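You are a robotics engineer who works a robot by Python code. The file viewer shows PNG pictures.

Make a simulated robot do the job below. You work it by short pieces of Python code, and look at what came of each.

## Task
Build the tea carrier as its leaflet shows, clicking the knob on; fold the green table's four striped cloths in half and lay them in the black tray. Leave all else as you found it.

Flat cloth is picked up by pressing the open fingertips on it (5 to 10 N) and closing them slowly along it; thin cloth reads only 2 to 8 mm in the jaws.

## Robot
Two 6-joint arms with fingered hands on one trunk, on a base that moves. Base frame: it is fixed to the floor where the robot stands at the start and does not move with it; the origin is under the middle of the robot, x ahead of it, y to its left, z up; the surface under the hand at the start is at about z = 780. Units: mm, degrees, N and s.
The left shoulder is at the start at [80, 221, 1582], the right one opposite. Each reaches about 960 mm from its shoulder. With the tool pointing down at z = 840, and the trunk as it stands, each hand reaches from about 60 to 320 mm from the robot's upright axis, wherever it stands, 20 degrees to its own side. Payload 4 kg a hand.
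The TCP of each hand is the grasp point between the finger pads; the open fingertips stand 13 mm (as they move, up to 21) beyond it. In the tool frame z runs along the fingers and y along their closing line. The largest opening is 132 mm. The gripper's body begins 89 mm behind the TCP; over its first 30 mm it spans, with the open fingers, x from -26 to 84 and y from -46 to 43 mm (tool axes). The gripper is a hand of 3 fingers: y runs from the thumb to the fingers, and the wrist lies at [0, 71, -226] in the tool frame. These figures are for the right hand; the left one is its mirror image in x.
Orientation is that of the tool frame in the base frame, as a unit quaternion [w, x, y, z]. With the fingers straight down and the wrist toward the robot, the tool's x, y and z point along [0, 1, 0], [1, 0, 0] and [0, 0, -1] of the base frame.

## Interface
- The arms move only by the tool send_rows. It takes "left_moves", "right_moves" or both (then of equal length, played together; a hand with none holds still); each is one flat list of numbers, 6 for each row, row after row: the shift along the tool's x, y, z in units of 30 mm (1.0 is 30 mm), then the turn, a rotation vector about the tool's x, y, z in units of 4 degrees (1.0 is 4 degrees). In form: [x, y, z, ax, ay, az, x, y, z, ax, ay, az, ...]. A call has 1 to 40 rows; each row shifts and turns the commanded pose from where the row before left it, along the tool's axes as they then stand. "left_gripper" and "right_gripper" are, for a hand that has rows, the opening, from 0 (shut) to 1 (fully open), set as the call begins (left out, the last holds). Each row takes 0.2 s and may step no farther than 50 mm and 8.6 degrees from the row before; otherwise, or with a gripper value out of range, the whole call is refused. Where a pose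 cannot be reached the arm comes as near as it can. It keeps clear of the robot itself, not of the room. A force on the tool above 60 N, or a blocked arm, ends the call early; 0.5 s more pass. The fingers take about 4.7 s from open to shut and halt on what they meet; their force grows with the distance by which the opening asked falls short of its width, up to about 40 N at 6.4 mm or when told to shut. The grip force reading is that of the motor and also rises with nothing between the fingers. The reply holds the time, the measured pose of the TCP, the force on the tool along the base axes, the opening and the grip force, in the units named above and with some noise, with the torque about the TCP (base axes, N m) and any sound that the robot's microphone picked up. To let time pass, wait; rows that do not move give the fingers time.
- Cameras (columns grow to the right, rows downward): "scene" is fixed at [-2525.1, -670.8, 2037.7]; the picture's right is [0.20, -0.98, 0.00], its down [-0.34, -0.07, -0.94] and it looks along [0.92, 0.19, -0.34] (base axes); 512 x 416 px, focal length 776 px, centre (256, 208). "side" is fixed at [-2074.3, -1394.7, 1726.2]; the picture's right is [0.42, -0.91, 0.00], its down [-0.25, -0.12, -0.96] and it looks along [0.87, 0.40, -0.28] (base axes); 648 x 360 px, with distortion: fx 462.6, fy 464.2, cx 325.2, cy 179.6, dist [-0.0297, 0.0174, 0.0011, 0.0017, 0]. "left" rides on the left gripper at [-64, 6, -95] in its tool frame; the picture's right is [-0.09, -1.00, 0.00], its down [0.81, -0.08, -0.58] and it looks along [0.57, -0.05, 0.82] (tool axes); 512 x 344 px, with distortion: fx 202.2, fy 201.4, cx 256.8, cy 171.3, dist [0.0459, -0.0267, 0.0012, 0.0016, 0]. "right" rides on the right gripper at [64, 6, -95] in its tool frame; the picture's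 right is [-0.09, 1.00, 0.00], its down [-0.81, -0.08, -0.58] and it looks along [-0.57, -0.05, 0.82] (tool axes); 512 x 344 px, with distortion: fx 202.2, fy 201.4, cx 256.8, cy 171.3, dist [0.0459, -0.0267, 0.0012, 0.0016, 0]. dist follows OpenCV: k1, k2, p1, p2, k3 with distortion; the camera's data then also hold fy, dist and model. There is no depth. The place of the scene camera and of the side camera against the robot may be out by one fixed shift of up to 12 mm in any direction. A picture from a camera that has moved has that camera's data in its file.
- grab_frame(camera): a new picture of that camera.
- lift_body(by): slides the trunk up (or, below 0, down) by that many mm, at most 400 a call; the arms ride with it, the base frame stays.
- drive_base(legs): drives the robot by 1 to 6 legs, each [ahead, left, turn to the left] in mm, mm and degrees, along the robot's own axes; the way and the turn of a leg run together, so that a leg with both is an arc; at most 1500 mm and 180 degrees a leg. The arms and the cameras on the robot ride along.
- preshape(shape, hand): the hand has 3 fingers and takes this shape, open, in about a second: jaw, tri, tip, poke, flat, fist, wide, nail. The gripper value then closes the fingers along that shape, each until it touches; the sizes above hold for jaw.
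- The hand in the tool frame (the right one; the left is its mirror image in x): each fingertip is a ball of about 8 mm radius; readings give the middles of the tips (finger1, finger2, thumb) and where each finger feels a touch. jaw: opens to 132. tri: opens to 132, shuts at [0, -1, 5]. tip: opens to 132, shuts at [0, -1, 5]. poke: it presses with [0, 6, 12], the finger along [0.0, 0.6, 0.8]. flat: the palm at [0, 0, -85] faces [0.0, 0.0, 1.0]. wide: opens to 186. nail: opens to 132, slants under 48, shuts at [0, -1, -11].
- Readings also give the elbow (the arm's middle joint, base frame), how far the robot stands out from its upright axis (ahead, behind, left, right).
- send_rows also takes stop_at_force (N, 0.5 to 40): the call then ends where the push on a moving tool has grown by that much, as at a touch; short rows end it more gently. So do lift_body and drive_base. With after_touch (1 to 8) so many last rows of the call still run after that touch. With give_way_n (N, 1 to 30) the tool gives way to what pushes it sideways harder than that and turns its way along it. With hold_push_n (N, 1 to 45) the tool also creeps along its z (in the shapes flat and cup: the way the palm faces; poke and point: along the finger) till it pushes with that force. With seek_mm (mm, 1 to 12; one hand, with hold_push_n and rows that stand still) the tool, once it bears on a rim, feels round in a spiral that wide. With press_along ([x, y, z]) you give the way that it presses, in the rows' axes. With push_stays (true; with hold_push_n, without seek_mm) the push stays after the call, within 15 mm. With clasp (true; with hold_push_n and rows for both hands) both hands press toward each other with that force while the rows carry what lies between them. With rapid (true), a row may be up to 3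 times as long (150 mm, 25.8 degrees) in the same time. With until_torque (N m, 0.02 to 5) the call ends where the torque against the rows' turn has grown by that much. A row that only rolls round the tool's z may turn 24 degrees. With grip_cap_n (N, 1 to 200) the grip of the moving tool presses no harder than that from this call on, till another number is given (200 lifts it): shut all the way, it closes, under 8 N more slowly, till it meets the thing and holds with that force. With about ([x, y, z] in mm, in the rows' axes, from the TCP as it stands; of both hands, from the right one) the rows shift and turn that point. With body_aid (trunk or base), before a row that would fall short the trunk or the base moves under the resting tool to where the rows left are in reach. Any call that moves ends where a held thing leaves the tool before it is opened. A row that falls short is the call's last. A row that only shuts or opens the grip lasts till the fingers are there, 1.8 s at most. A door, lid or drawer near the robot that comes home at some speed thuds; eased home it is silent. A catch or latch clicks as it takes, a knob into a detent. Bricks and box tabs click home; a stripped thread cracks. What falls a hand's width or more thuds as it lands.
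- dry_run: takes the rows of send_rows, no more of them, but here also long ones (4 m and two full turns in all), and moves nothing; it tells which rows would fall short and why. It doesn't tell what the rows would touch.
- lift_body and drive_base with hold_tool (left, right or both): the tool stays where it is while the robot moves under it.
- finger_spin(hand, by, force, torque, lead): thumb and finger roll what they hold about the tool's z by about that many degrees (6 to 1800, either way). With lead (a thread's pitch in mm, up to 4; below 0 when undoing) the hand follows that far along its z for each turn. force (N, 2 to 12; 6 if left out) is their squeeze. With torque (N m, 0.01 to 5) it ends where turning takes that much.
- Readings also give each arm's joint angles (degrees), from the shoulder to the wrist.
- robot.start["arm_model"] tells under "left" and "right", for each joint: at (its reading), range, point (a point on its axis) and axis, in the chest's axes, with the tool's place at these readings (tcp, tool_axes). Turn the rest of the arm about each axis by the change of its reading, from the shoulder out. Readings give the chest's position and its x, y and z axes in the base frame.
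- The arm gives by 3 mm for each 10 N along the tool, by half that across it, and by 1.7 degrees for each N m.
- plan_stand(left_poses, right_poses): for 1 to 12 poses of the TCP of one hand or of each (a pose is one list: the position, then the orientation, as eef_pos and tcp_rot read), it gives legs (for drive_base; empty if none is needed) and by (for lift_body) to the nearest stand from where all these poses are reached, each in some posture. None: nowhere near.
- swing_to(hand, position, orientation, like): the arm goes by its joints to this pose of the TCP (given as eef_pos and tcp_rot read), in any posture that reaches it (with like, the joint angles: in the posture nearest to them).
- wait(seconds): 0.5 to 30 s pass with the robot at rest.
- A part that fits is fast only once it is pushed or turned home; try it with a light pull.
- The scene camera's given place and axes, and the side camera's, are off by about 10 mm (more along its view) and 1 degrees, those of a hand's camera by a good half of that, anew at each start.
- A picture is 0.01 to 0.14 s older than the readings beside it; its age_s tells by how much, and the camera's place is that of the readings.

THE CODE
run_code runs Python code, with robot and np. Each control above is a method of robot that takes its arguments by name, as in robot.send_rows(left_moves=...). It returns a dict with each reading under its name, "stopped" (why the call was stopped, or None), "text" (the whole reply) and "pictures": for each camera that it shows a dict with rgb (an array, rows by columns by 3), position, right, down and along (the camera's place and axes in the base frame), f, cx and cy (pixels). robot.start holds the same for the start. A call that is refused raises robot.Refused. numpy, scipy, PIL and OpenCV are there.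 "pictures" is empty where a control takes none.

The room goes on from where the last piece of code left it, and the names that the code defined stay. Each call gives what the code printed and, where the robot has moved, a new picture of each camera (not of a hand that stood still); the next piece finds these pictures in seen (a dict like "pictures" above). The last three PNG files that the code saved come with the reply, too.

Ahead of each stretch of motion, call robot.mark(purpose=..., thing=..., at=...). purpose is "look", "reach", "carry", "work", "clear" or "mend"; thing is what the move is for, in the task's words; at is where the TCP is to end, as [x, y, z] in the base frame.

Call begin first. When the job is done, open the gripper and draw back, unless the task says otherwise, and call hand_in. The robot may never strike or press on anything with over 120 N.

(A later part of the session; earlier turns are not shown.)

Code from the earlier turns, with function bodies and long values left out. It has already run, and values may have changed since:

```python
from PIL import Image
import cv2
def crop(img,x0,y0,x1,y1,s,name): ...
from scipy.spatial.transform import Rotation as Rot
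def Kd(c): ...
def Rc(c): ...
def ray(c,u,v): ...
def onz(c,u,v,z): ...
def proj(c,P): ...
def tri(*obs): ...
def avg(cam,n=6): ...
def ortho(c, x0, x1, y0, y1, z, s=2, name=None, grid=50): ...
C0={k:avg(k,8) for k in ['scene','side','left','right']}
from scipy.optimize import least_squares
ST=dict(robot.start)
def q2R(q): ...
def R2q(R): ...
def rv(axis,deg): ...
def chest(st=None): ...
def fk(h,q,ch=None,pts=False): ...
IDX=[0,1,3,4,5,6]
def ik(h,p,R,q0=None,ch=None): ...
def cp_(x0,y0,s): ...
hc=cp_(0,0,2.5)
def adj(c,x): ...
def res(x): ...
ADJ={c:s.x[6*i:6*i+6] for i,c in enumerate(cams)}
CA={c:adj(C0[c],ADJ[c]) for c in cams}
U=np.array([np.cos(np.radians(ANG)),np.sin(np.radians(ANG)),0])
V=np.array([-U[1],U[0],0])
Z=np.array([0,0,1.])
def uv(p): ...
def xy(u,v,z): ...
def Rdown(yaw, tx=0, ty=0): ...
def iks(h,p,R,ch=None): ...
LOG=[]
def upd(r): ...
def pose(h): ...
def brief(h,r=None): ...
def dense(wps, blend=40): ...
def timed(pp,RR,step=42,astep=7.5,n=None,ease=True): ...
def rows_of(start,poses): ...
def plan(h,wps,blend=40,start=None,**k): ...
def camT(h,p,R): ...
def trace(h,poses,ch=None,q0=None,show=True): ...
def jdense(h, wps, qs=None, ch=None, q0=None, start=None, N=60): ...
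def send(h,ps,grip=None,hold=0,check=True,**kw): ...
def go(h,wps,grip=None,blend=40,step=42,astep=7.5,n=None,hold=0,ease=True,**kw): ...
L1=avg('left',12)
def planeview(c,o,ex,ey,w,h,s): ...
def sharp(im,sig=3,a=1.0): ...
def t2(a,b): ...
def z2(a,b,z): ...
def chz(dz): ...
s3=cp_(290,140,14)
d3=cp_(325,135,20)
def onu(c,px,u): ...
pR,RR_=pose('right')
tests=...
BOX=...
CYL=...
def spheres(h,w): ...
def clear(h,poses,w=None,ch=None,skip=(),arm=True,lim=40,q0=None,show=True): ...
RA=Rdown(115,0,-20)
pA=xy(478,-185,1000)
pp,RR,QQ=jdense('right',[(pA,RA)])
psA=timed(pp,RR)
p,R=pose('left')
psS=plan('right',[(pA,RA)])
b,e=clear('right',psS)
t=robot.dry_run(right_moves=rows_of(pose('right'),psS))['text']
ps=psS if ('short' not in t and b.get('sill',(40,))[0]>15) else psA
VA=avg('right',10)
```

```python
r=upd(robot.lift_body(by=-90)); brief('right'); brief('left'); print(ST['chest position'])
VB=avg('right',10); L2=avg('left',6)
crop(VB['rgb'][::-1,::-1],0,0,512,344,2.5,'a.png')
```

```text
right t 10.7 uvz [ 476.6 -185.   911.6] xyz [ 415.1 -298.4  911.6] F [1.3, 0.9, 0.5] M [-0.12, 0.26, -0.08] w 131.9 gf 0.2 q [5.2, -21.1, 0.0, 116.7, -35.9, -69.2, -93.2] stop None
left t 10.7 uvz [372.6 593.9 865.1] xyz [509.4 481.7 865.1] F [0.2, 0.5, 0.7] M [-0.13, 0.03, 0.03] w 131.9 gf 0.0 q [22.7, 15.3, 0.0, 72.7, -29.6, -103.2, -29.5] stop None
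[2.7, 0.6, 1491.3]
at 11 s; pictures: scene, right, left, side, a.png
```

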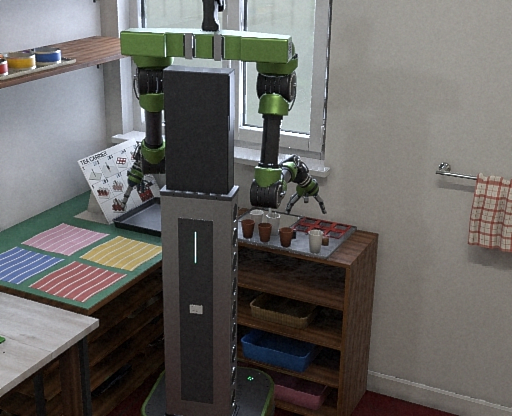

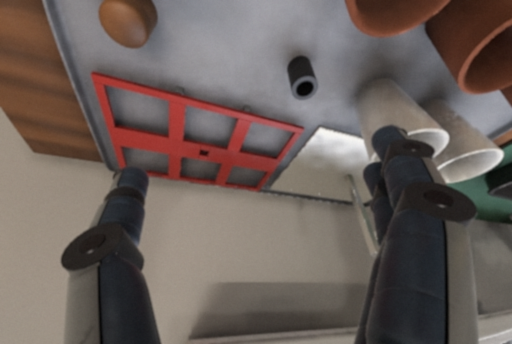

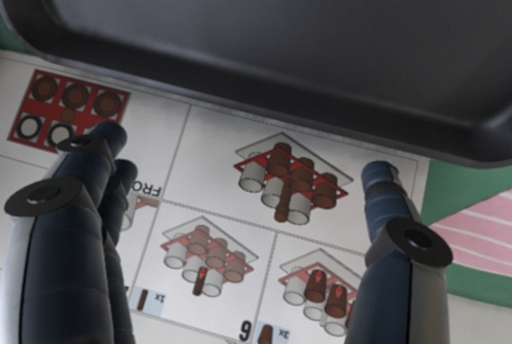

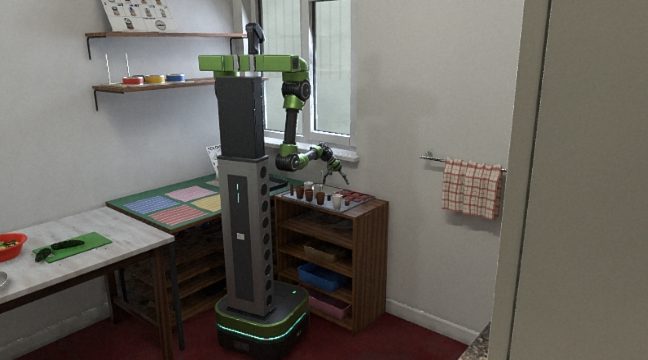

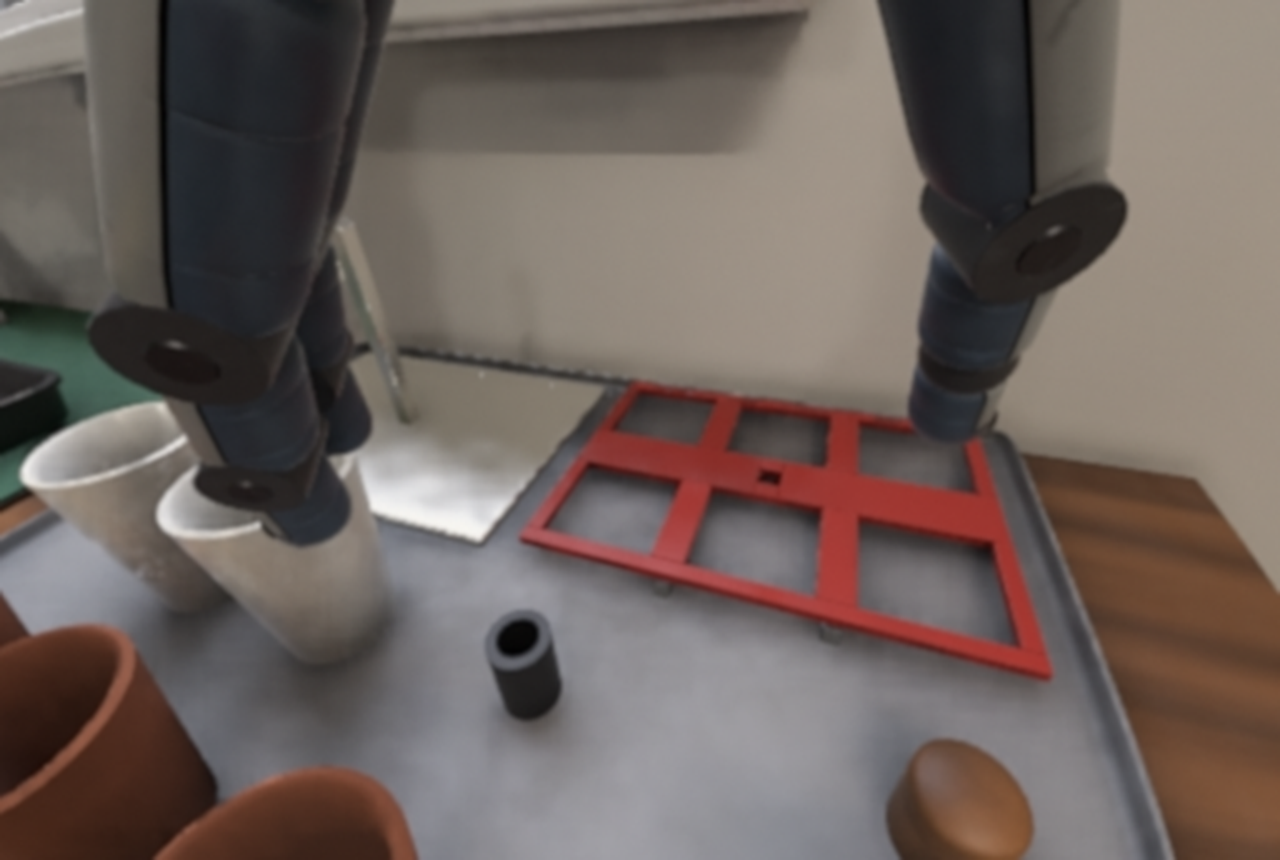

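```python
def patches(items,name,half=12,s=12,cols=4):
    # items: (cam, u, v, label); each patch is centred on the whole pixel nearest to (u, v), grid ticks each 4 px
    T=[]
    for it in items:
        c,u,v,lab=it[:4]; u0,v0=int(round(u)),int(round(v)); n=2*half*s
        M=np.float32([[1/s,0,u0-half],[0,1/s,v0-half]])
        im=cv2.warpAffine(c['rgb'],M,(n,n),flags=cv2.INTER_CUBIC|cv2.WARP_INVERSE_MAP)
        lo,hi=np.percentile(im,(0.5,99.5)); im=np.clip((im-lo)/(hi-lo+1)*235+10,0,255).astype(np.uint8)
        st=4 if half<=20 else 10
        for k in range(-half,half+1):
            if (u0+k)%st==0:
                x=(k+half)*s; cv2.line(im,(x,0),(x,8),(255,255,0),1); cv2.putText(im,str(u0+k),(x-12,20),0,0.38,(255,255,0),1)
            if (v0+k)%st==0:
                y=(k+half)*s; cv2.line(im,(0,y),(8,y),(255,255,0),1); cv2.putText(im,str(v0+k),(9,y+4),0,0.38,(255,255,0),1)
        for mu,mv in [(u,v)]+(list(it[4]) if len(it)>4 else []):
            x,y=int(round((mu-u0+half)*s)),int(round((mv-v0+half)*s)); cv2.circle(im,(x,y),2,(0,255,0),-1)
        cv2.putText(im,'%s %.1f,%.1f'%(lab,u,v),(35,n-6),0,0.5,(0,255,255),1); im[-1]=0; im[:,-1]=0; T.append(im)
    while len(T)%cols: T.append(np.zeros_like(T[0]))
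    Image.fromarray(np.vstack([np.hstack(T[i:i+cols]) for i in range(0,len(T),cols)])).save(name)
fl=lambda X,Y:(511-(X/2.5-.5),343-(Y/2.5-.5))
V0=C0['right']
A={'fFR':fl(969,782),'fFL':fl(547,645),'hole':fl(756,585),'h1':fl(830,628),'h2':fl(935,655),'h3':fl(946,758),'h4':fl(823,718),'sp':fl(551,757),'baseFR':fl(512,644),'rodtop':fl(386,370),'shBR':fl(1120,583),'baseBR':fl(612,480)}
B={'fFR':fl(1051,673),'fFL':fl(521,535),'hole':fl(769,478),'h1':fl(860,517),'h2':fl(993,542),'h3':fl(1018,645),'h4':fl(857,607),'sp':fl(518,638),'baseFR':fl(481,542),'rodtop':fl(343,222),'shBR':fl(1196,477),'baseBR':fl(606,386)}
patches([(VA,*A[k],k) for k in A],'a.png',half=10,s=15)
patches([(VB,*B[k],k) for k in B],'b.png',half=10,s=15)
O={'fFR':hc(490,187),'h1':hc(658,28),'h2':hc(636,189),'h3':hc(508,168),'h4':hc(510,2),'shBR':hc(780,424),'knob':hc(311,48)}
patches([(V0,*O[k],k) for k in O],'c.png',half=10,s=15)
```

```text
at 11 s; pictures: a.png, b.png, c.png
```

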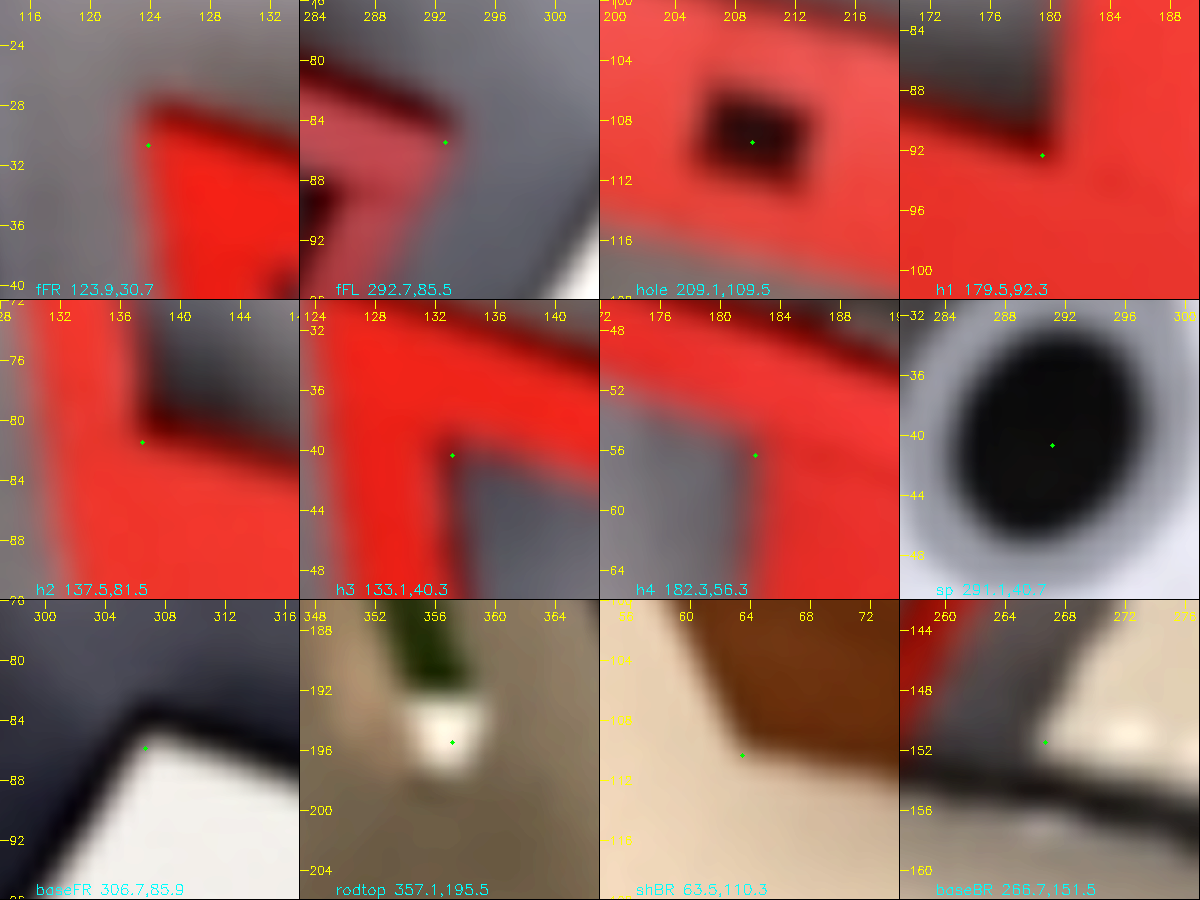

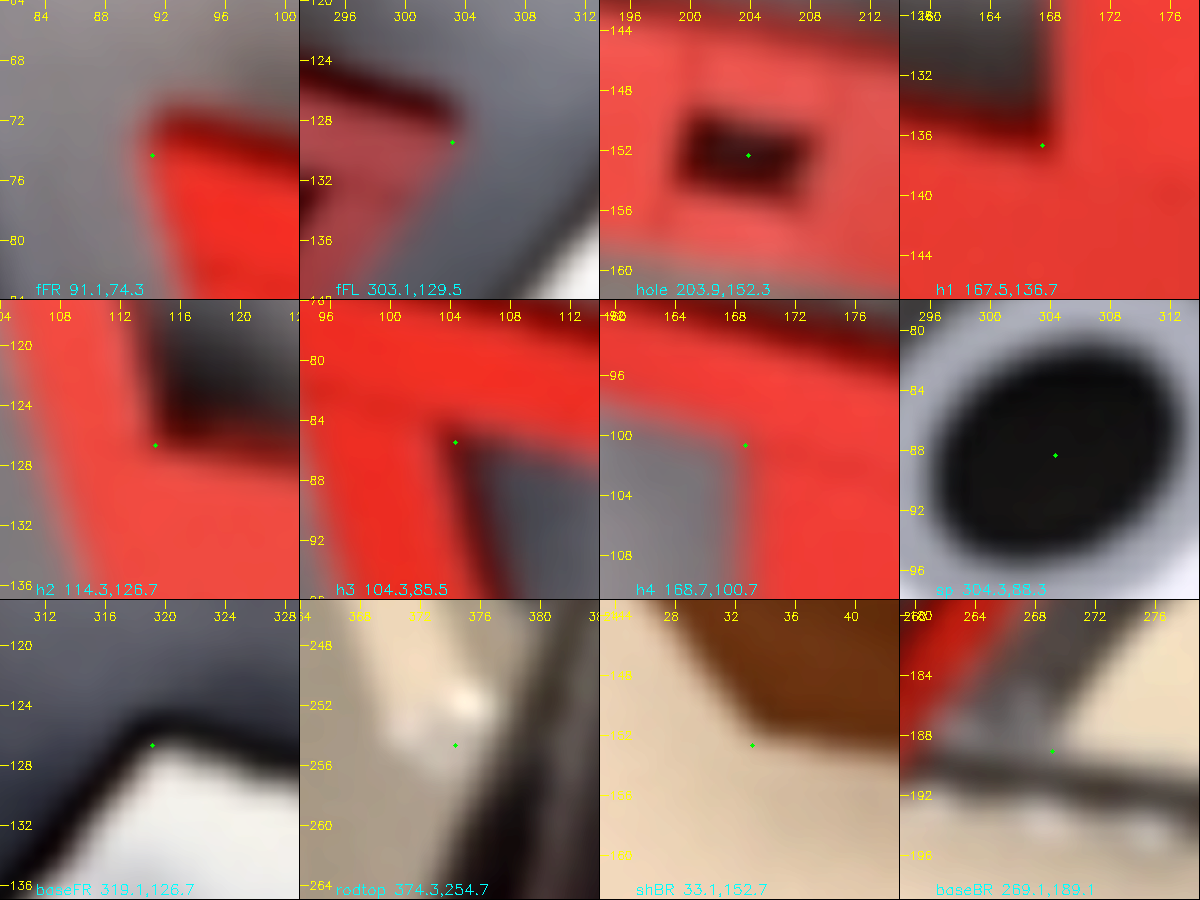

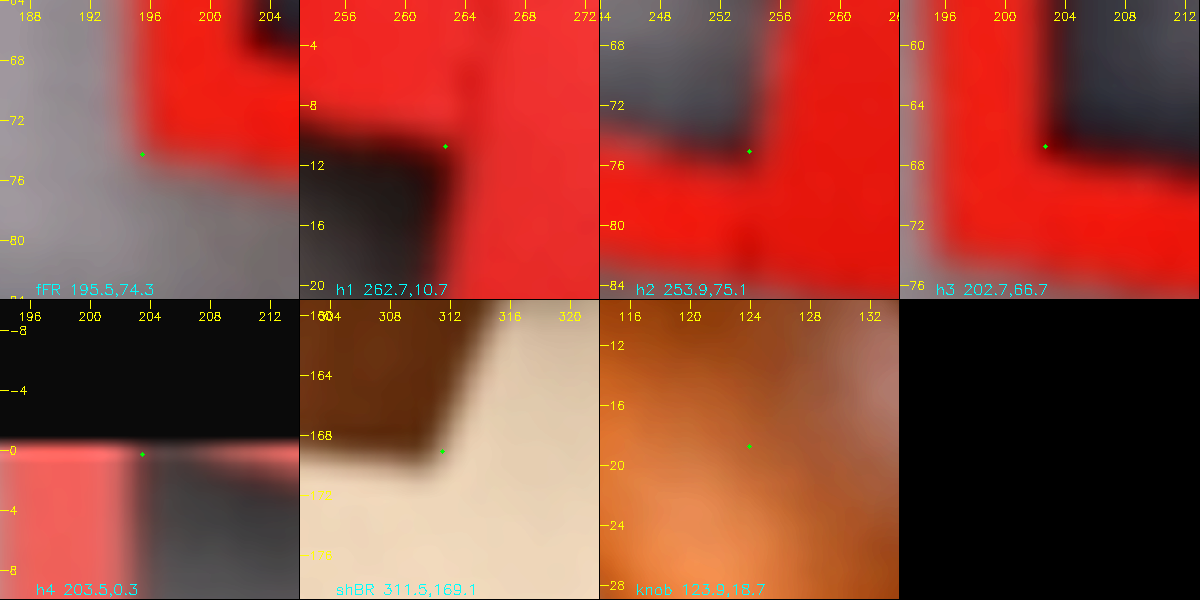

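```python
VIEWS={'V0':V0,'VA':VA,'VB':VB}
HOB={'fFR':{'VA':(122.8,29.2),'VB':(90.3,73.6),'V0':(195.2,74.6)},
'fFL':{'VA':(293.8,85.3),'VB':(304.4,128.7)},
'hole':{'VA':(209.2,109.5),'VB':(203.7,152.7)},
'h1':{'VA':(180.2,92.7),'VB':(168.2,137.3),'V0':(263.6,10.3)},
'h2':{'VA':(136.8,81.6),'VB':(113.9,127.2),'V0':(254.3,76.0)},
'h3':{'VA':(131.9,38.7),'VB':(103.2,84.3),'V0':(202.3,67.4)},
'h4':{'VA':(183.3,55.4),'VB':(169.7,100.4)},
'sp':{'VA':(290.8,40.3),'VB':(304.4,88.2)},
'baseFR':{'VA':(306.6,84.5),'VB':(318.9,126.0)},
'rodtop':{'VA':(356.8,196.3),'VB':(373.5,255.3)},
'shBR':{'VA':(63.4,109.9),'VB':(33.3,152.3),'V0':(311.4,170.6)},
}
def hadj(c,x,e=None):
    c=dict(c); R0=Rc(c); R=R0@Rot.from_rotvec(np.radians(x[:3])).as_matrix(); p=np.array(c['position'])+R0@x[3:6]
    if e is not None: R=Rot.from_rotvec(np.radians(e[:3])).as_matrix()@R; p=p+e[3:6]
    c['right'],c['down'],c['along']=R.T; c['position']=p; return c
HE={'right':np.zeros(6),'left':np.zeros(6)}
def ba(h='right',VIEWS=VIEWS,HOB=HOB,flat=(('fFR','fFL','hole','h1','h2','h3','h4'),),show=True,extra=None):
    vn=list(VIEWS); pn=list(HOB)
    P0=np.array([tri(*[(VIEWS[v],*px) for v,px in HOB[n].items()])[0] for n in pn])
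    def res(x):
        E=x[6:6+6*len(vn)].reshape(-1,6); P=dict(zip(pn,x[6+6*len(vn):].reshape(-1,3)))
        cs={v:hadj(VIEWS[v],x[:6],E[i]) for i,v in enumerate(vn)}; r=[]
        for v in vn:
            ns=[n for n in pn if v in HOB[n]]
            if ns: r+=list(((proj(cs[v],[P[n] for n in ns])-np.array([HOB[n][v] for n in ns]))/0.4).ravel())
        r+=list(x[:3]/0.5)+list(x[3:6]/3.5)+list((E/np.array([.08,.08,.08,.5,.5,.5])).ravel())
        for g in flat:
            zs=np.array([P[n][2] for n in g]); r+=list((zs-zs.mean())/0.3)
        if extra: r+=extra(x[:6],P)
        return np.array(r)
    s=least_squares(res,np.r_[HE[h],np.zeros(6*len(vn)),P0.ravel()],loss='soft_l1')
    cov=np.linalg.inv(s.jac.T@s.jac); sd=np.sqrt(np.diag(cov))
    HE[h]=s.x[:6]; P=dict(zip(pn,s.x[6+6*len(vn):].reshape(-1,3)))
    if show:
        print('cost',round(s.cost,1),'HE',np.round(s.x[:6],2).tolist(),'sd',np.round(sd[:6],2).tolist())
        for i,n in enumerate(pn): print(n,uv(P[n]),sd[6+6*len(vn)+3*i:][:3])
    return P
HP=ba()
def cal(c,h='right'): return hadj(c,HE[h])
a=cal(VA); b=cal(VB)
for X,Y in [(770,228),(560,222),(370,208),(50,197)]:
    print('A bottom edge',[uv(onu(a,fl(X,Y),u))[1:] for u in (630,650,670)])
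for X,Y in [(797,10),(600,25),(400,40),(50,78)]:
    print('B bottom edge',[uv(onu(b,fl(X,Y),u))[1:] for u in (630,650,670)])
crop(VB['rgb'][::-1,::-1],130,0,350,60,6,'a.png'); crop(VA['rgb'][::-1,::-1],130,40,350,110,6,'b.png')
```

```text
cost 15.9 HE [-0.06, 0.13, 0.55, 1.55, -2.64, -3.43] sd [0.32, 0.45, 0.45, 1.73, 3.88, 3.92]
fFR [ 524.4 -316.3  798.9] [1.3 1.1 5.7]
fFL [523.9 -99.7 798.9] [2.5 2.6 5.7]
hole [ 603.8 -208.2  798.9] [2.2 2.  5.7]
h1 [ 587.6 -252.3  798.8] [1.8 1.6 5.7]
h2 [ 587.8 -308.5  799. ] [1.8 1.5 5.7]
h3 [ 532.1 -308.   799. ] [1.3 1.2 5.7]
h4 [ 531.8 -251.2  798.9] [1.4 1.4 5.7]
sp [ 467.2 -137.3  817.3] [2.3 2.2 6. ]
baseFR [523.1 -76.8 787.2] [3.5 3.  6.4]
rodtop [607.   33.4 918.8] [5.  4.7 5.6]
shBR [ 697.2 -433.5  778. ] [3.4 3.  6.2]
A bottom edge [array([-190.9, 1009. ]), array([-188.6, 1004.2]), array([-186.4,  999.4])]
A bottom edge [array([ -85.7, 1007.5]), array([ -74.9, 1002.6]), array([-64.1, 997.8])]
A bottom edge [array([  35.3, 1009.5]), array([  56. , 1004.8]), array([  76.7, 1000. ])]
A bottom edge [array([ 346.1, 1008.1]), array([ 392.3, 1003.2]), array([438.4, 998.4])]
B bottom edge [array([-192.4,  994.5]), array([-190.3,  995.8]), array([-188.2,  997.1])]
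B bottom edge [array([-115.1,  994.7]), array([-106.7,  996. ]), array([-98.3, 997.4])]
B bottom edge [array([-14.5, 994.7]), array([  2.1, 996. ]), array([ 18.7, 997.3])]
B bottom edge [array([269. , 993.8]), array([308.7, 995.1]), array([348.4, 996.3])]
at 11 s; pictures: a.png, b.png
```

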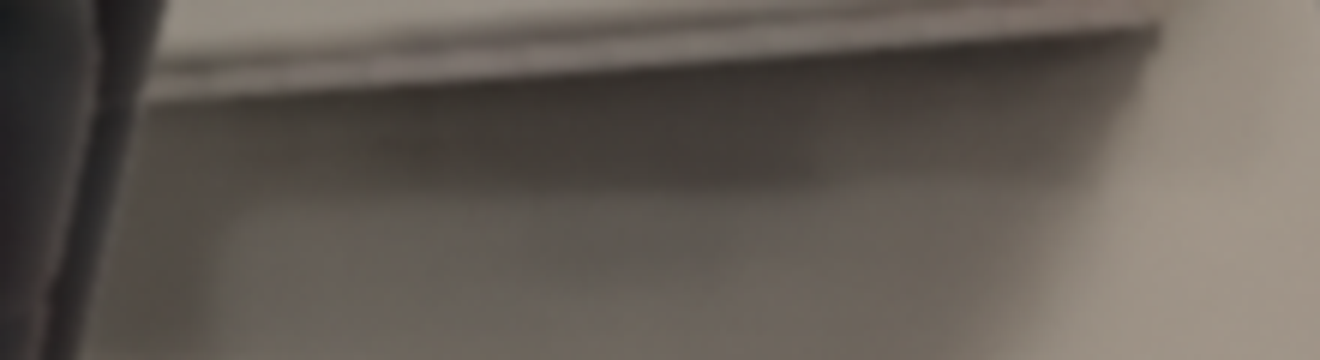

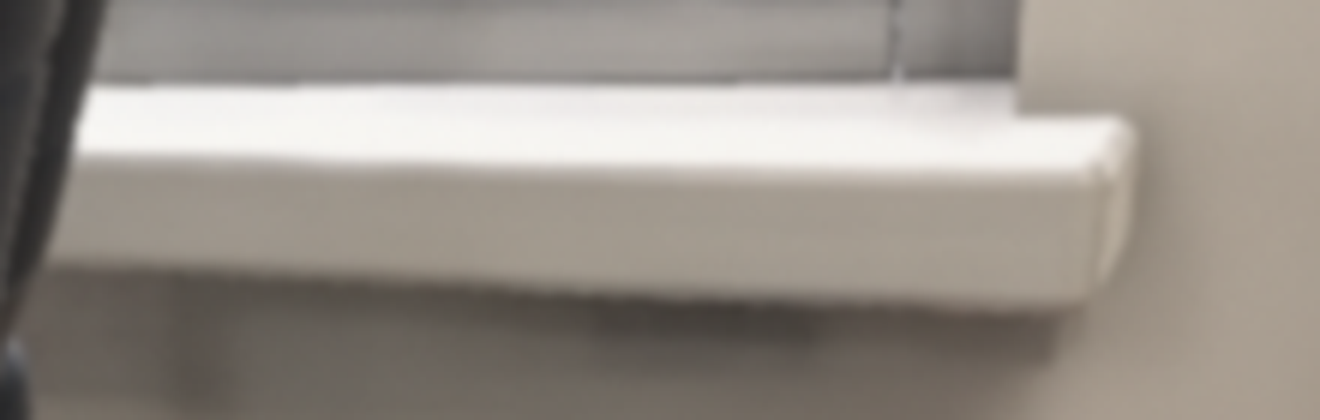

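```python
def top(c,u0,u1,v0,v1,z,s=4,name=None,grid=10,marks=()):
    im=planeview(c,xy(u1,v1,z),-V,-U,v1-v0,u1-u0,s); ov=im.copy()
    if grid:
        for g in np.arange(np.ceil(u0/grid)*grid,u1,grid):
            i=int(round((u1-g)*s)); cv2.line(ov,(0,i),(im.shape[1],i),(0,255,255),1)
        for g in np.arange(np.ceil(v0/grid)*grid,v1,grid):
            j=int(round((v1-g)*s)); cv2.line(ov,(j,0),(j,im.shape[0]),(0,255,255),1)
        im=cv2.addWeighted(im,0.75,ov,0.25,0)
        for g in np.arange(np.ceil(u0/grid)*grid,u1,grid): cv2.putText(im,str(int(g)),(2,int((u1-g)*s)-2),0,0.4,(255,255,0),1)
        for g in np.arange(np.ceil(v0/grid)*grid,v1,grid): cv2.putText(im,str(int(g)),(int((v1-g)*s)+2,12),0,0.4,(255,255,0),1)
    for m in marks: cv2.circle(im,(int(round((v1-m[1])*s*16)),int(round((u1-m[0])*s*16))),int(m[2]*s*16),(0,255,0),1,cv2.LINE_AA,4)
    if name: Image.fromarray(im).save(name)
    return im
def save(name,*ims,ax=1): Image.fromarray(np.concatenate(ims,ax)).save(name)
Pb=onu(a,fl((1070/6+130)*2.5,(115/6+40)*2.5),709); print('sill top at wall',uv(Pb),'front',uv(onz(a,*fl((1070/6+130)*2.5,(178/6+40)*2.5),Pb[2]-2)))
save('a.png',top(a,445,490,-160,-115,817.3,12,grid=5),top(b,445,490,-160,-115,817.3,12,grid=5))
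save('b.png',top(a,500,710,-340,170,798.9,2.5,grid=20),top(b,500,710,-340,170,798.9,2.5,grid=20),ax=0)
patches([(VA,345,170,'rodA'),(VB,362,215,'rodB')],'c.png',half=50,s=6,cols=2)
```

```text
sill top at wall [ 709.  -177.9 1031.3] front [ 637.7 -187.8 1029.3]
at 11 s; pictures: a.png, b.png, c.png
```

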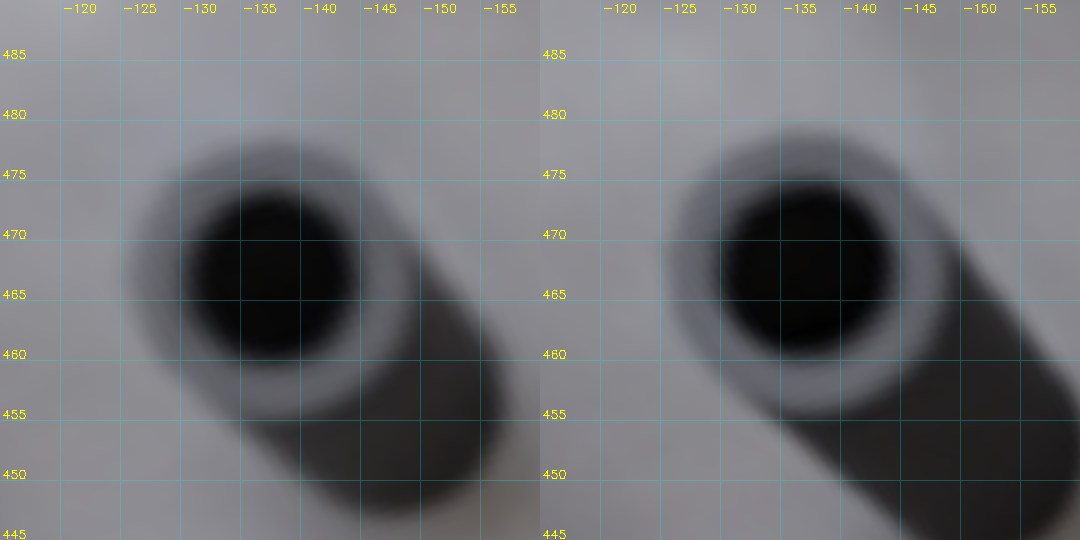

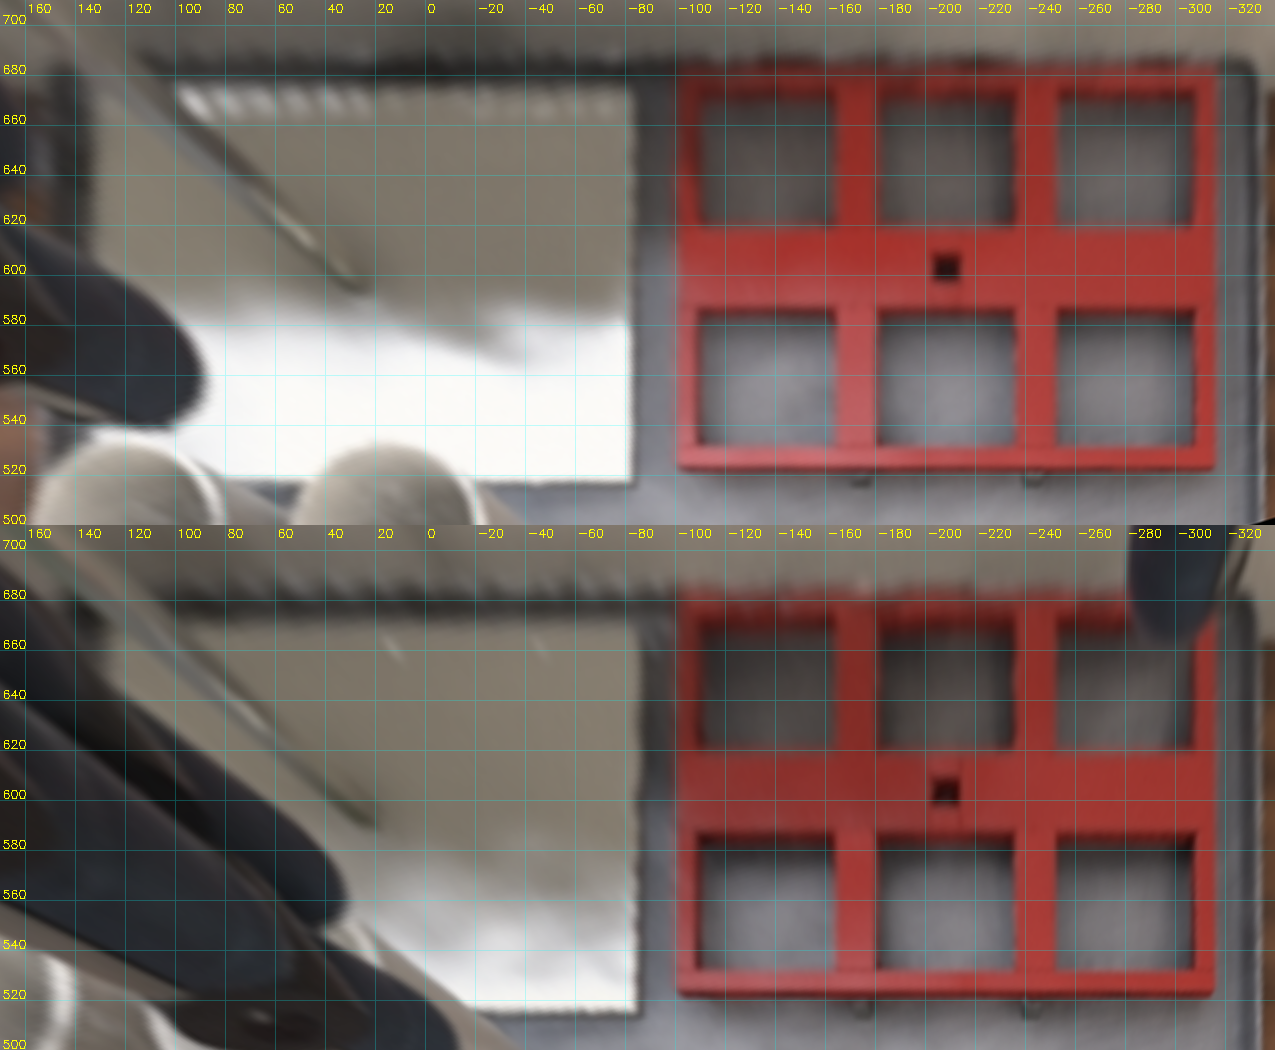

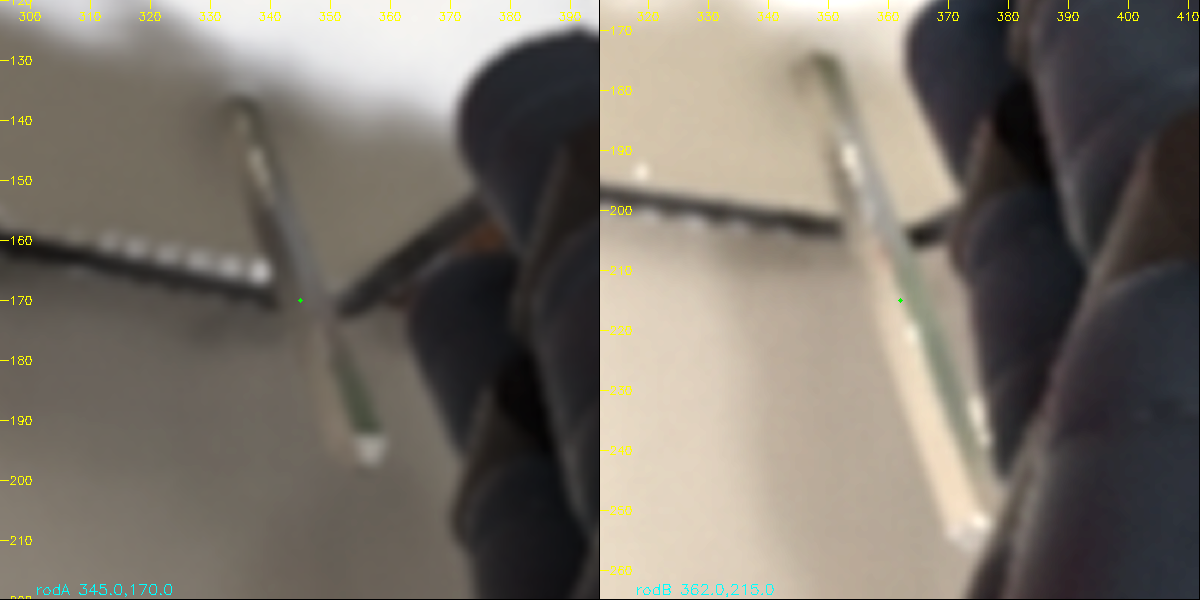

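```python
BOX['sill']=([654,-195,999],[720,1000,1032]); CYL['rod']=(606,33,7,920)
R130=Rdown(130)
ps=plan('right',[(xy(467,-137,858),R130)],n=12); clear('right',ps,w=100)
clear('right',[(xy(467,-137,z),R130) for z in (858,835,813)],w=46)
clear('right',[(xy(606,33,z),R130) for z in range(965,835,-10)],w=24,skip=('rod',))
robot.mark(purpose='reach',thing='the black spacer of the tea carrier',at=xy(467,-137,813).tolist())
send('right',ps,grip=46/132)
print(ST['right_fingertips'])
VC=avg('right',10)
crop(VC['rgb'][::-1,::-1],0,0,512,344,2.5,'a.png')
```

```text
n 12 ikerr 0.0 {'c3': (14, 'f', 9), 'w2': (11, 'f', 11), 'c2': (26, 'f', 11)} ('qmin', array([  -6.,  -20.,  102.,  -38.,  -78., -106.]), 'qmax', array([  5., -11., 116., -36., -70., -94.]))
n 3 ikerr 0.0 {'w2': (17, 'f', 1), 'c3': (12, 'f', 2), 'shelf': (19, 'f', 2)} ('qmin', array([  -6.,  -11.,   93.,  -39.,  -78., -106.]), 'qmax', array([  -6.,  -10.,  102.,  -38.,  -73., -101.]))
n 13 ikerr 0.0 {'sill': (7, 'tab', 8)} ('qmin', array([ -19.,   21.,   58.,  -40.,  -95., -103.]), 'qmax', array([-19.,  23.,  81., -40., -79., -90.]))
right t 13.6 uvz [ 466.3 -136.7  856.8] xyz [ 417.2 -249.1  856.8] F [0.6, 0.8, 0.1] M [-0.13, 0.11, -0.02] w 44.9 gf 0.1 q [-6.4, -11.2, 0.0, 102.1, -38.1, -78.5, -105.4] stop None
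[[12.6, 30.9, 3.8], [-11.8, 30.8, 4.4], [0.2, -31.1, 4.0]]
at 14 s; pictures: scene, right, side, a.png
```

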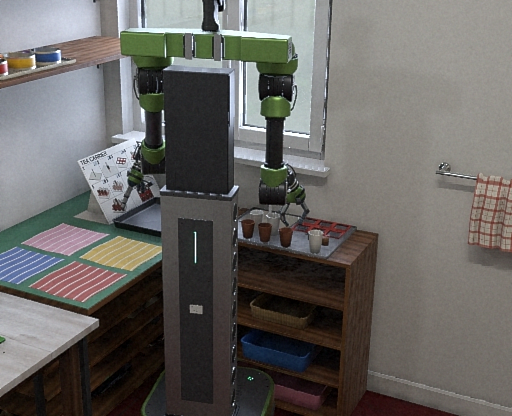

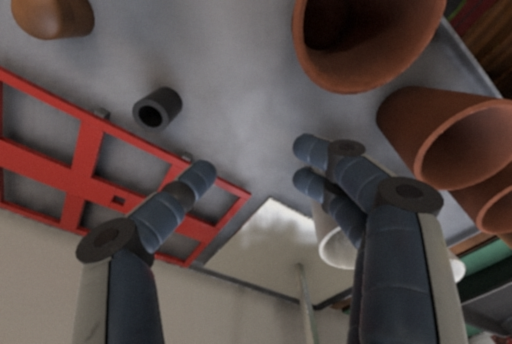

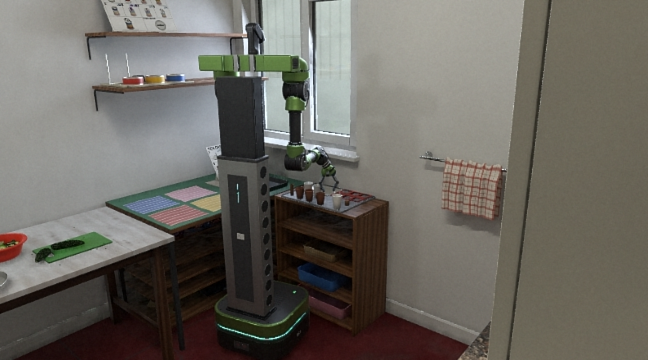

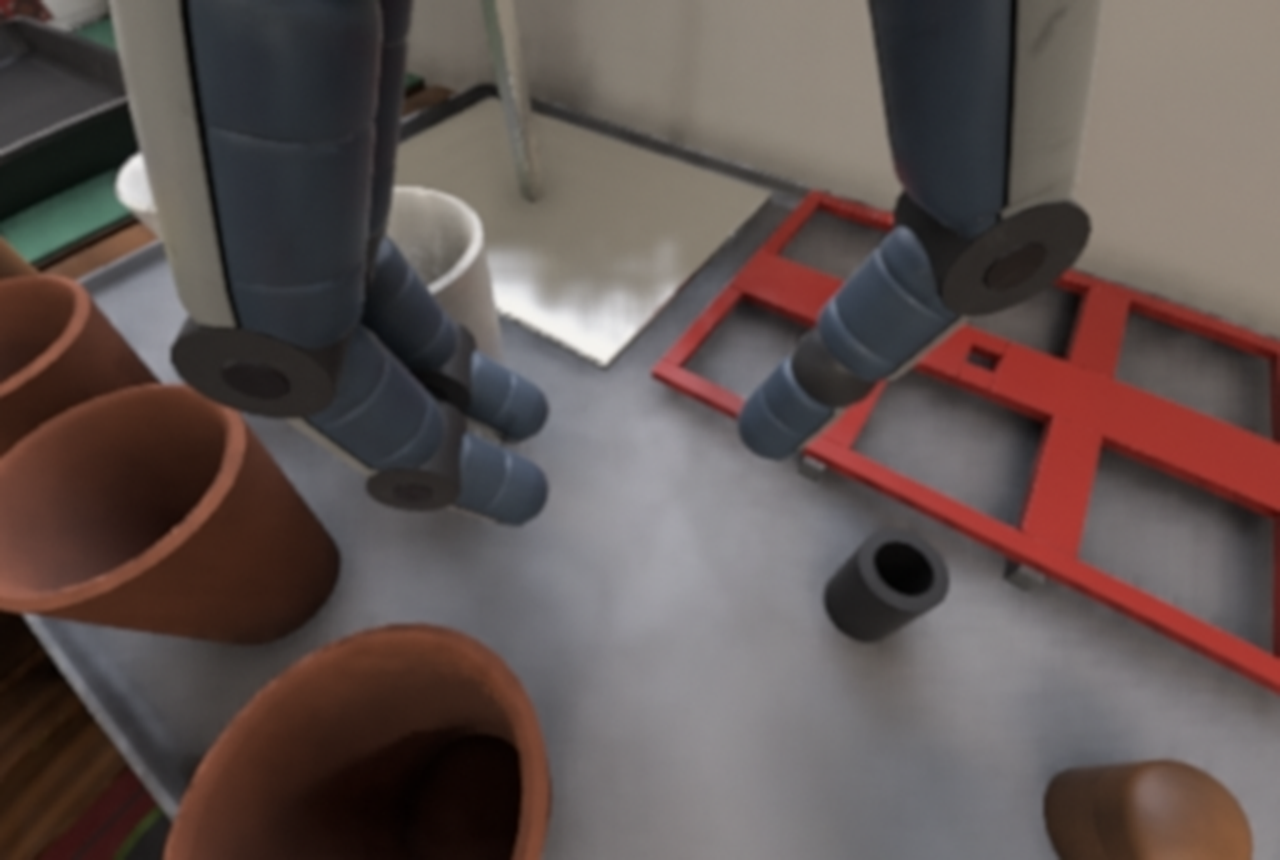

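```python
c=cal(VC)
print('pred',{k:proj(c,HP[k])[0] for k in HP})
print('spacer now',uv(onz(c,*fl(903,568),817.3)))
save('a.png',top(c,400,710,-340,100,798.9,2.5,grid=20))
S2={k:avg(k,10) for k in ['scene','side']}
crop(sharp(S2['scene']['rgb'],1,0.6),235,165,360,265,10,'b.png')
print(LOG[-1]['text'])
```

```text
pred {'fFR': array([-12.7,  62.8]), 'fFL': array([251.5, 195.1]), 'hole': array([117.6, 199.9]), 'h1': array([ 70. , 168.7]), 'h2': array([ -3.5, 137.7]), 'h3': array([-2.6, 78.3]), 'h4': array([ 81.7, 119.9]), 'sp': array([251.3, 143.2]), 'baseFR': array([269.5, 196.2]), 'rodtop': array([320.9, 398.7]), 'shBR': array([-46.9, 153.7])}
spacer now [ 488.7 -205.   817.3]
time: 13.6
left_eef_pos: [509.1, 481.9, 864.2]
left_tcp_rot: [-0.026, 0.754, 0.629, 0.187]
left_contact_force: [0.5, 0.3, 0.9]
left_moment: [-0.12, 0.08, 0.04]
left_grip_width: 131.9
left_gripper_force: 0.1
left_shape: jaw
left_fingertips: [[-11.4, 74.5, 5.1], [11.5, 74.2, 4.4], [0.4, -74.6, 3.9]]
left_joint angles: [22.7, 15.3, 0.0, 72.5, -29.6, -103.1, -29.4]
left_elbow: [205.0, 273.0, 1140.0]
right_eef_pos: [417.2, -249.1, 856.8]
right_tcp_rot: [0.0, -0.222, 0.975, 0.002]
right_contact_force: [0.6, 0.8, 0.1]
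right_moment: [-0.13, 0.11, -0.02]
right_grip_width: 44.9
right_gripper_force: 0.1
right_shape: jaw
right_fingertips: [[12.6, 30.9, 3.8], [-11.8, 30.8, 4.4], [0.2, -31.1, 4.0]]
right_joint angles: [-6.4, -11.2, 0.0, 102.1, -38.1, -78.5, -105.4]
right_elbow: [45.0, -225.0, 1116.0]
right joints allow a turn about the tool's z of: [60.0, -50.0]
trunk travel left (down, up): [-744.0, 96.0]
robot x, y, heading: [2.3, -1.3, 0.0]
stands out: [600.0, 290.0, 510.0, 320.0]
chest position: [2.8, 0.7, 1491.4]
chest axes: [[1.0, 0.0, -0.0019], [0.0, 1.0, -0.0005], [0.0019, 0.0005, 1.0]]
at 14 s; pictures: a.png, b.png
```

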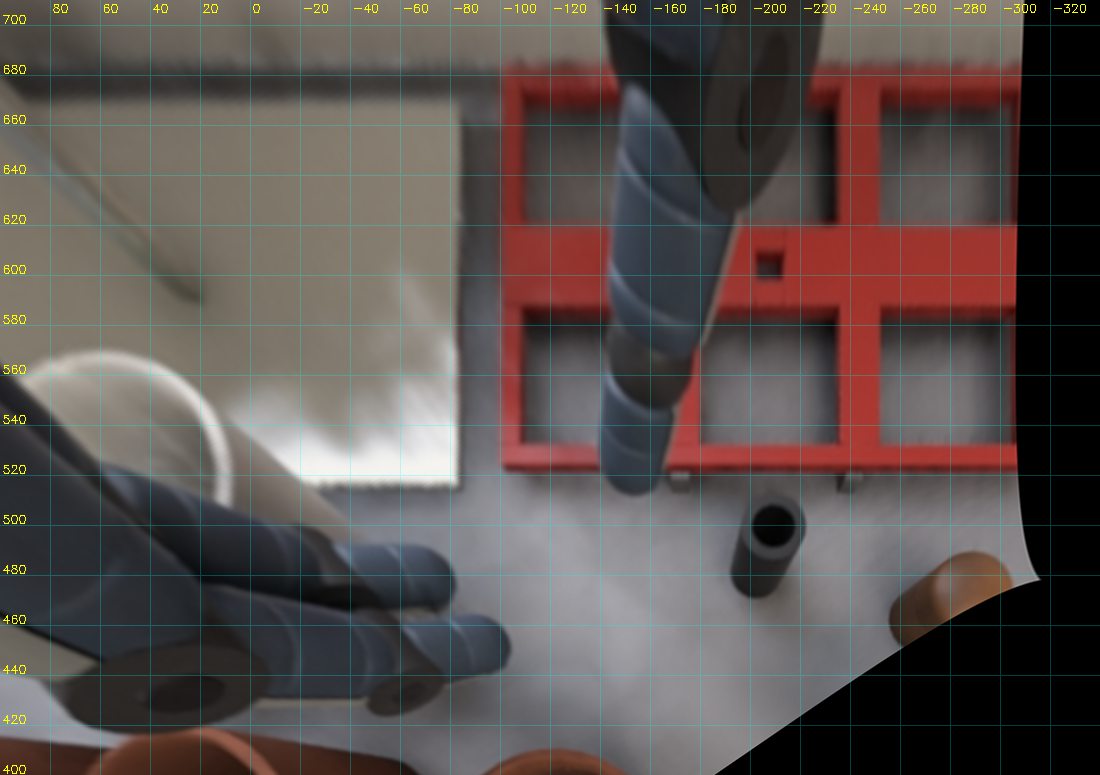

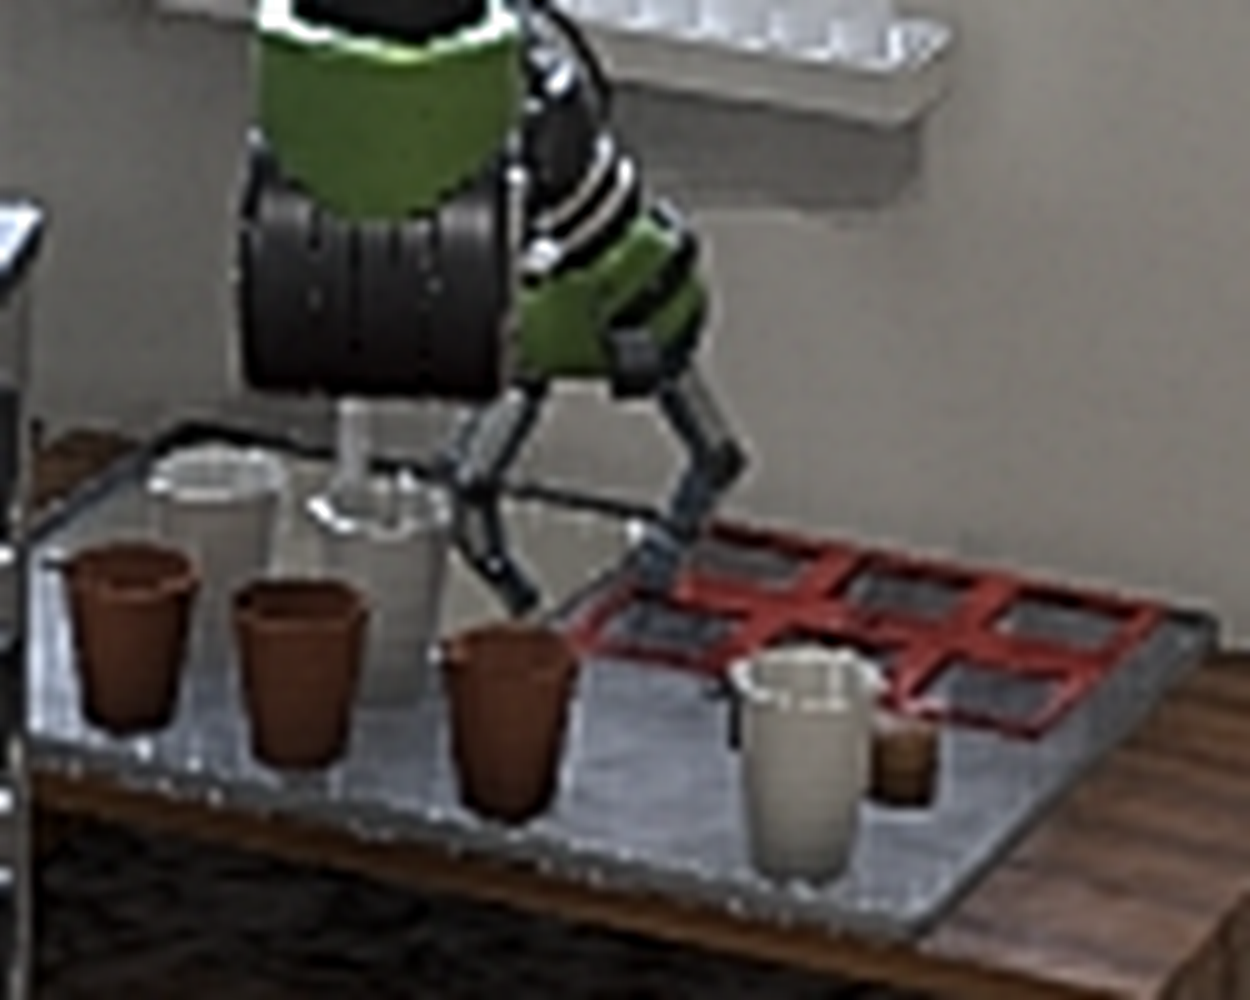

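```python
from scipy.ndimage import map_coordinates
def intool(c,h,p,R,u,v,axis,val):
    o,r=ray(c,u,v); o=R.T@(o-p); r=R.T@r; return o+r*(val-o[axis])/r[axis]
p,R=pose('right'); VC['tcp']=(p,R)
for n,px,xv in [('thumb PIP',fl(1017,262),11),('thumb DIP',fl(833,375),8),('thumb tip',fl(770,425),0),('f PIP',fl(255,378),23),('f DIP',fl(412,490),21),('f tip',fl(515,487),12),('f2 tip',fl(517,408),-12)]:
    print(n,intool(c,'right',p,R,*px,0,xv))
p0=np.array(robot.start['right_eef_pos']);R0=q2R(robot.start['right_tcp_rot'])
for n,px,xv in [('thumb PIP',hc(235,610),11),('f PIP',hc(1100,498),23),('f DIP',hc(1028,370),21)]:
    print('open',n,intool(cal(V0),'right',p0,R0,*px,0,xv))
def redness(c):
    if 'red' not in c:
        im=c['rgb'].astype(float); c['red']=np.clip((im[...,0]-(im[...,1]+im[...,2])/2)/(im.sum(2)/3+25),0,None)
    return c['red']
def frame_edges(d):
    # d: hole, crossbar, border, centre bar, thickness; local x along u, y along v; -> (a, b, outward normal)
    hs,cb,bd,mb,t=d; E=[]; A=mb/2+hs+bd; Bv=1.5*hs+cb+bd
    def rect(x0,x1,y0,y1,sg):
        return [((x0,y0),(x0,y1),(-sg,0)),((x1,y0),(x1,y1),(sg,0)),((x0,y0),(x1,y0),(0,-sg)),((x0,y1),(x1,y1),(0,sg))]
    E+=rect(-A,A,-Bv,Bv,1)
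    for sx in(-1,1):
        for k in(-1,0,1):
            xs=sorted([sx*mb/2,sx*(mb/2+hs)]); E+=rect(xs[0],xs[1],k*(hs+cb)-hs/2,k*(hs+cb)+hs/2,-1)
    return E
def frame_samples(d):
    S=[];N=[]
    for i,(a_,b_,n) in enumerate(frame_edges(d)):
        for t in (np.linspace(.06,.94,14) if i<4 else np.linspace(.2,.8,4)):
            S.append(np.array(a_)*(1-t)+np.array(b_)*t);N.append(n)
    return np.c_[np.array(S),np.zeros(len(S))],np.c_[np.array(N,float),np.zeros(len(S))]
RUV=np.array([U,V,Z]).T
def frame_pts(c,fp,fR,d):
    S,N=frame_samples(d); W=fp+S@fR.T; Nw=N@fR.T
    facing=((np.array(c['position'])-W)*Nw).sum(1)>0
    return W-facing[:,None]*d[4]*fR[:,2],Nw
def frame_match(c,fp,fR,d,rng=3):
    W,Nw=frame_pts(c,fp,fR,d); px=proj(c,W); T=np.cross(fR[:,2],Nw)
    tp=proj(c,W+T)-px; tp/=np.linalg.norm(tp,axis=1)[:,None]; n=np.c_[tp[:,1],-tp[:,0]]
    n*=np.sign(((proj(c,W+Nw)-px)*n).sum(1))[:,None]
    ts=np.arange(-rng-1.5,rng+1.51,.25); im=c['rgb'].astype(float); out=[]
    dif=im[...,0]-(im[...,1]+im[...,2])/2; rd=redness(c)
    q=(W-np.array(c['position']))@Rc(c)
    for i in range(len(W)):
        if not(5<px[i,0]<506 and 5<px[i,1]<338) or q[i,2]<10 or np.hypot(q[i,0],q[i,1])/q[i,2]>1.6: continue
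        L=px[i]+ts[:,None]*n[i]; f=map_coordinates(rd,[L[:,1],L[:,0]],order=1)
        g=-(f[6:]-f[:-6]); j=g.argmax()
        if g[j]<0.2 or j==0 or j==len(g)-1 or f[-1]>0.25: continue
        hi=f[max(0,j-4):j+3].max(); lo=f[j+3:j+11].min(); lv=lo+(hi-lo)*0.45
        k=j+3
        while k>0 and f[k]<lv: k-=1
        while k<len(f)-2 and f[k+1]>=lv: k+=1
        t=ts[k]+.25*(f[k]-lv)/(f[k]-f[k+1]+1e-9)
        out.append((i,px[i]+t*n[i],n[i]))
    return out
def frame_res(c,fp,fR,d,M):
    if not M: return np.zeros(0)
    W,_=frame_pts(c,fp,fR,d); px=proj(c,W[[m[0] for m in M]])
    return ((px-np.array([m[1] for m in M]))*np.array([m[2] for m in M])).sum(1)
VIEWS['VC']=VC
Cc={'baseFR':fl(606,364),'baseBR':fl(772,191),'rodfoot':fl(527,192),'sp':fl(903,568)}
patches([(VC,*Cc[k],k) for k in Cc]+[(VA,335,138,'footA'),(VB,349,177,'footB')],'a.png',half=12,s=12)
```

```text
thumb PIP [ 11.  -52.4 -48.2]
thumb DIP [  8.  -34.3 -22.3]
thumb tip [  0.  -29.9   4.5]
f PIP [ 23.   50.8 -48.8]
f DIP [ 21.   44.9 -15.4]
f tip [12.  30.8  2.6]
f2 tip [-12.   31.6   4.9]
open thumb PIP [ 11.  -56.7 -50.7]
open f PIP [ 23.   54.6 -52.6]
open f DIP [ 21.   66.3 -20.8]
at 14 s; pictures: a.png
```

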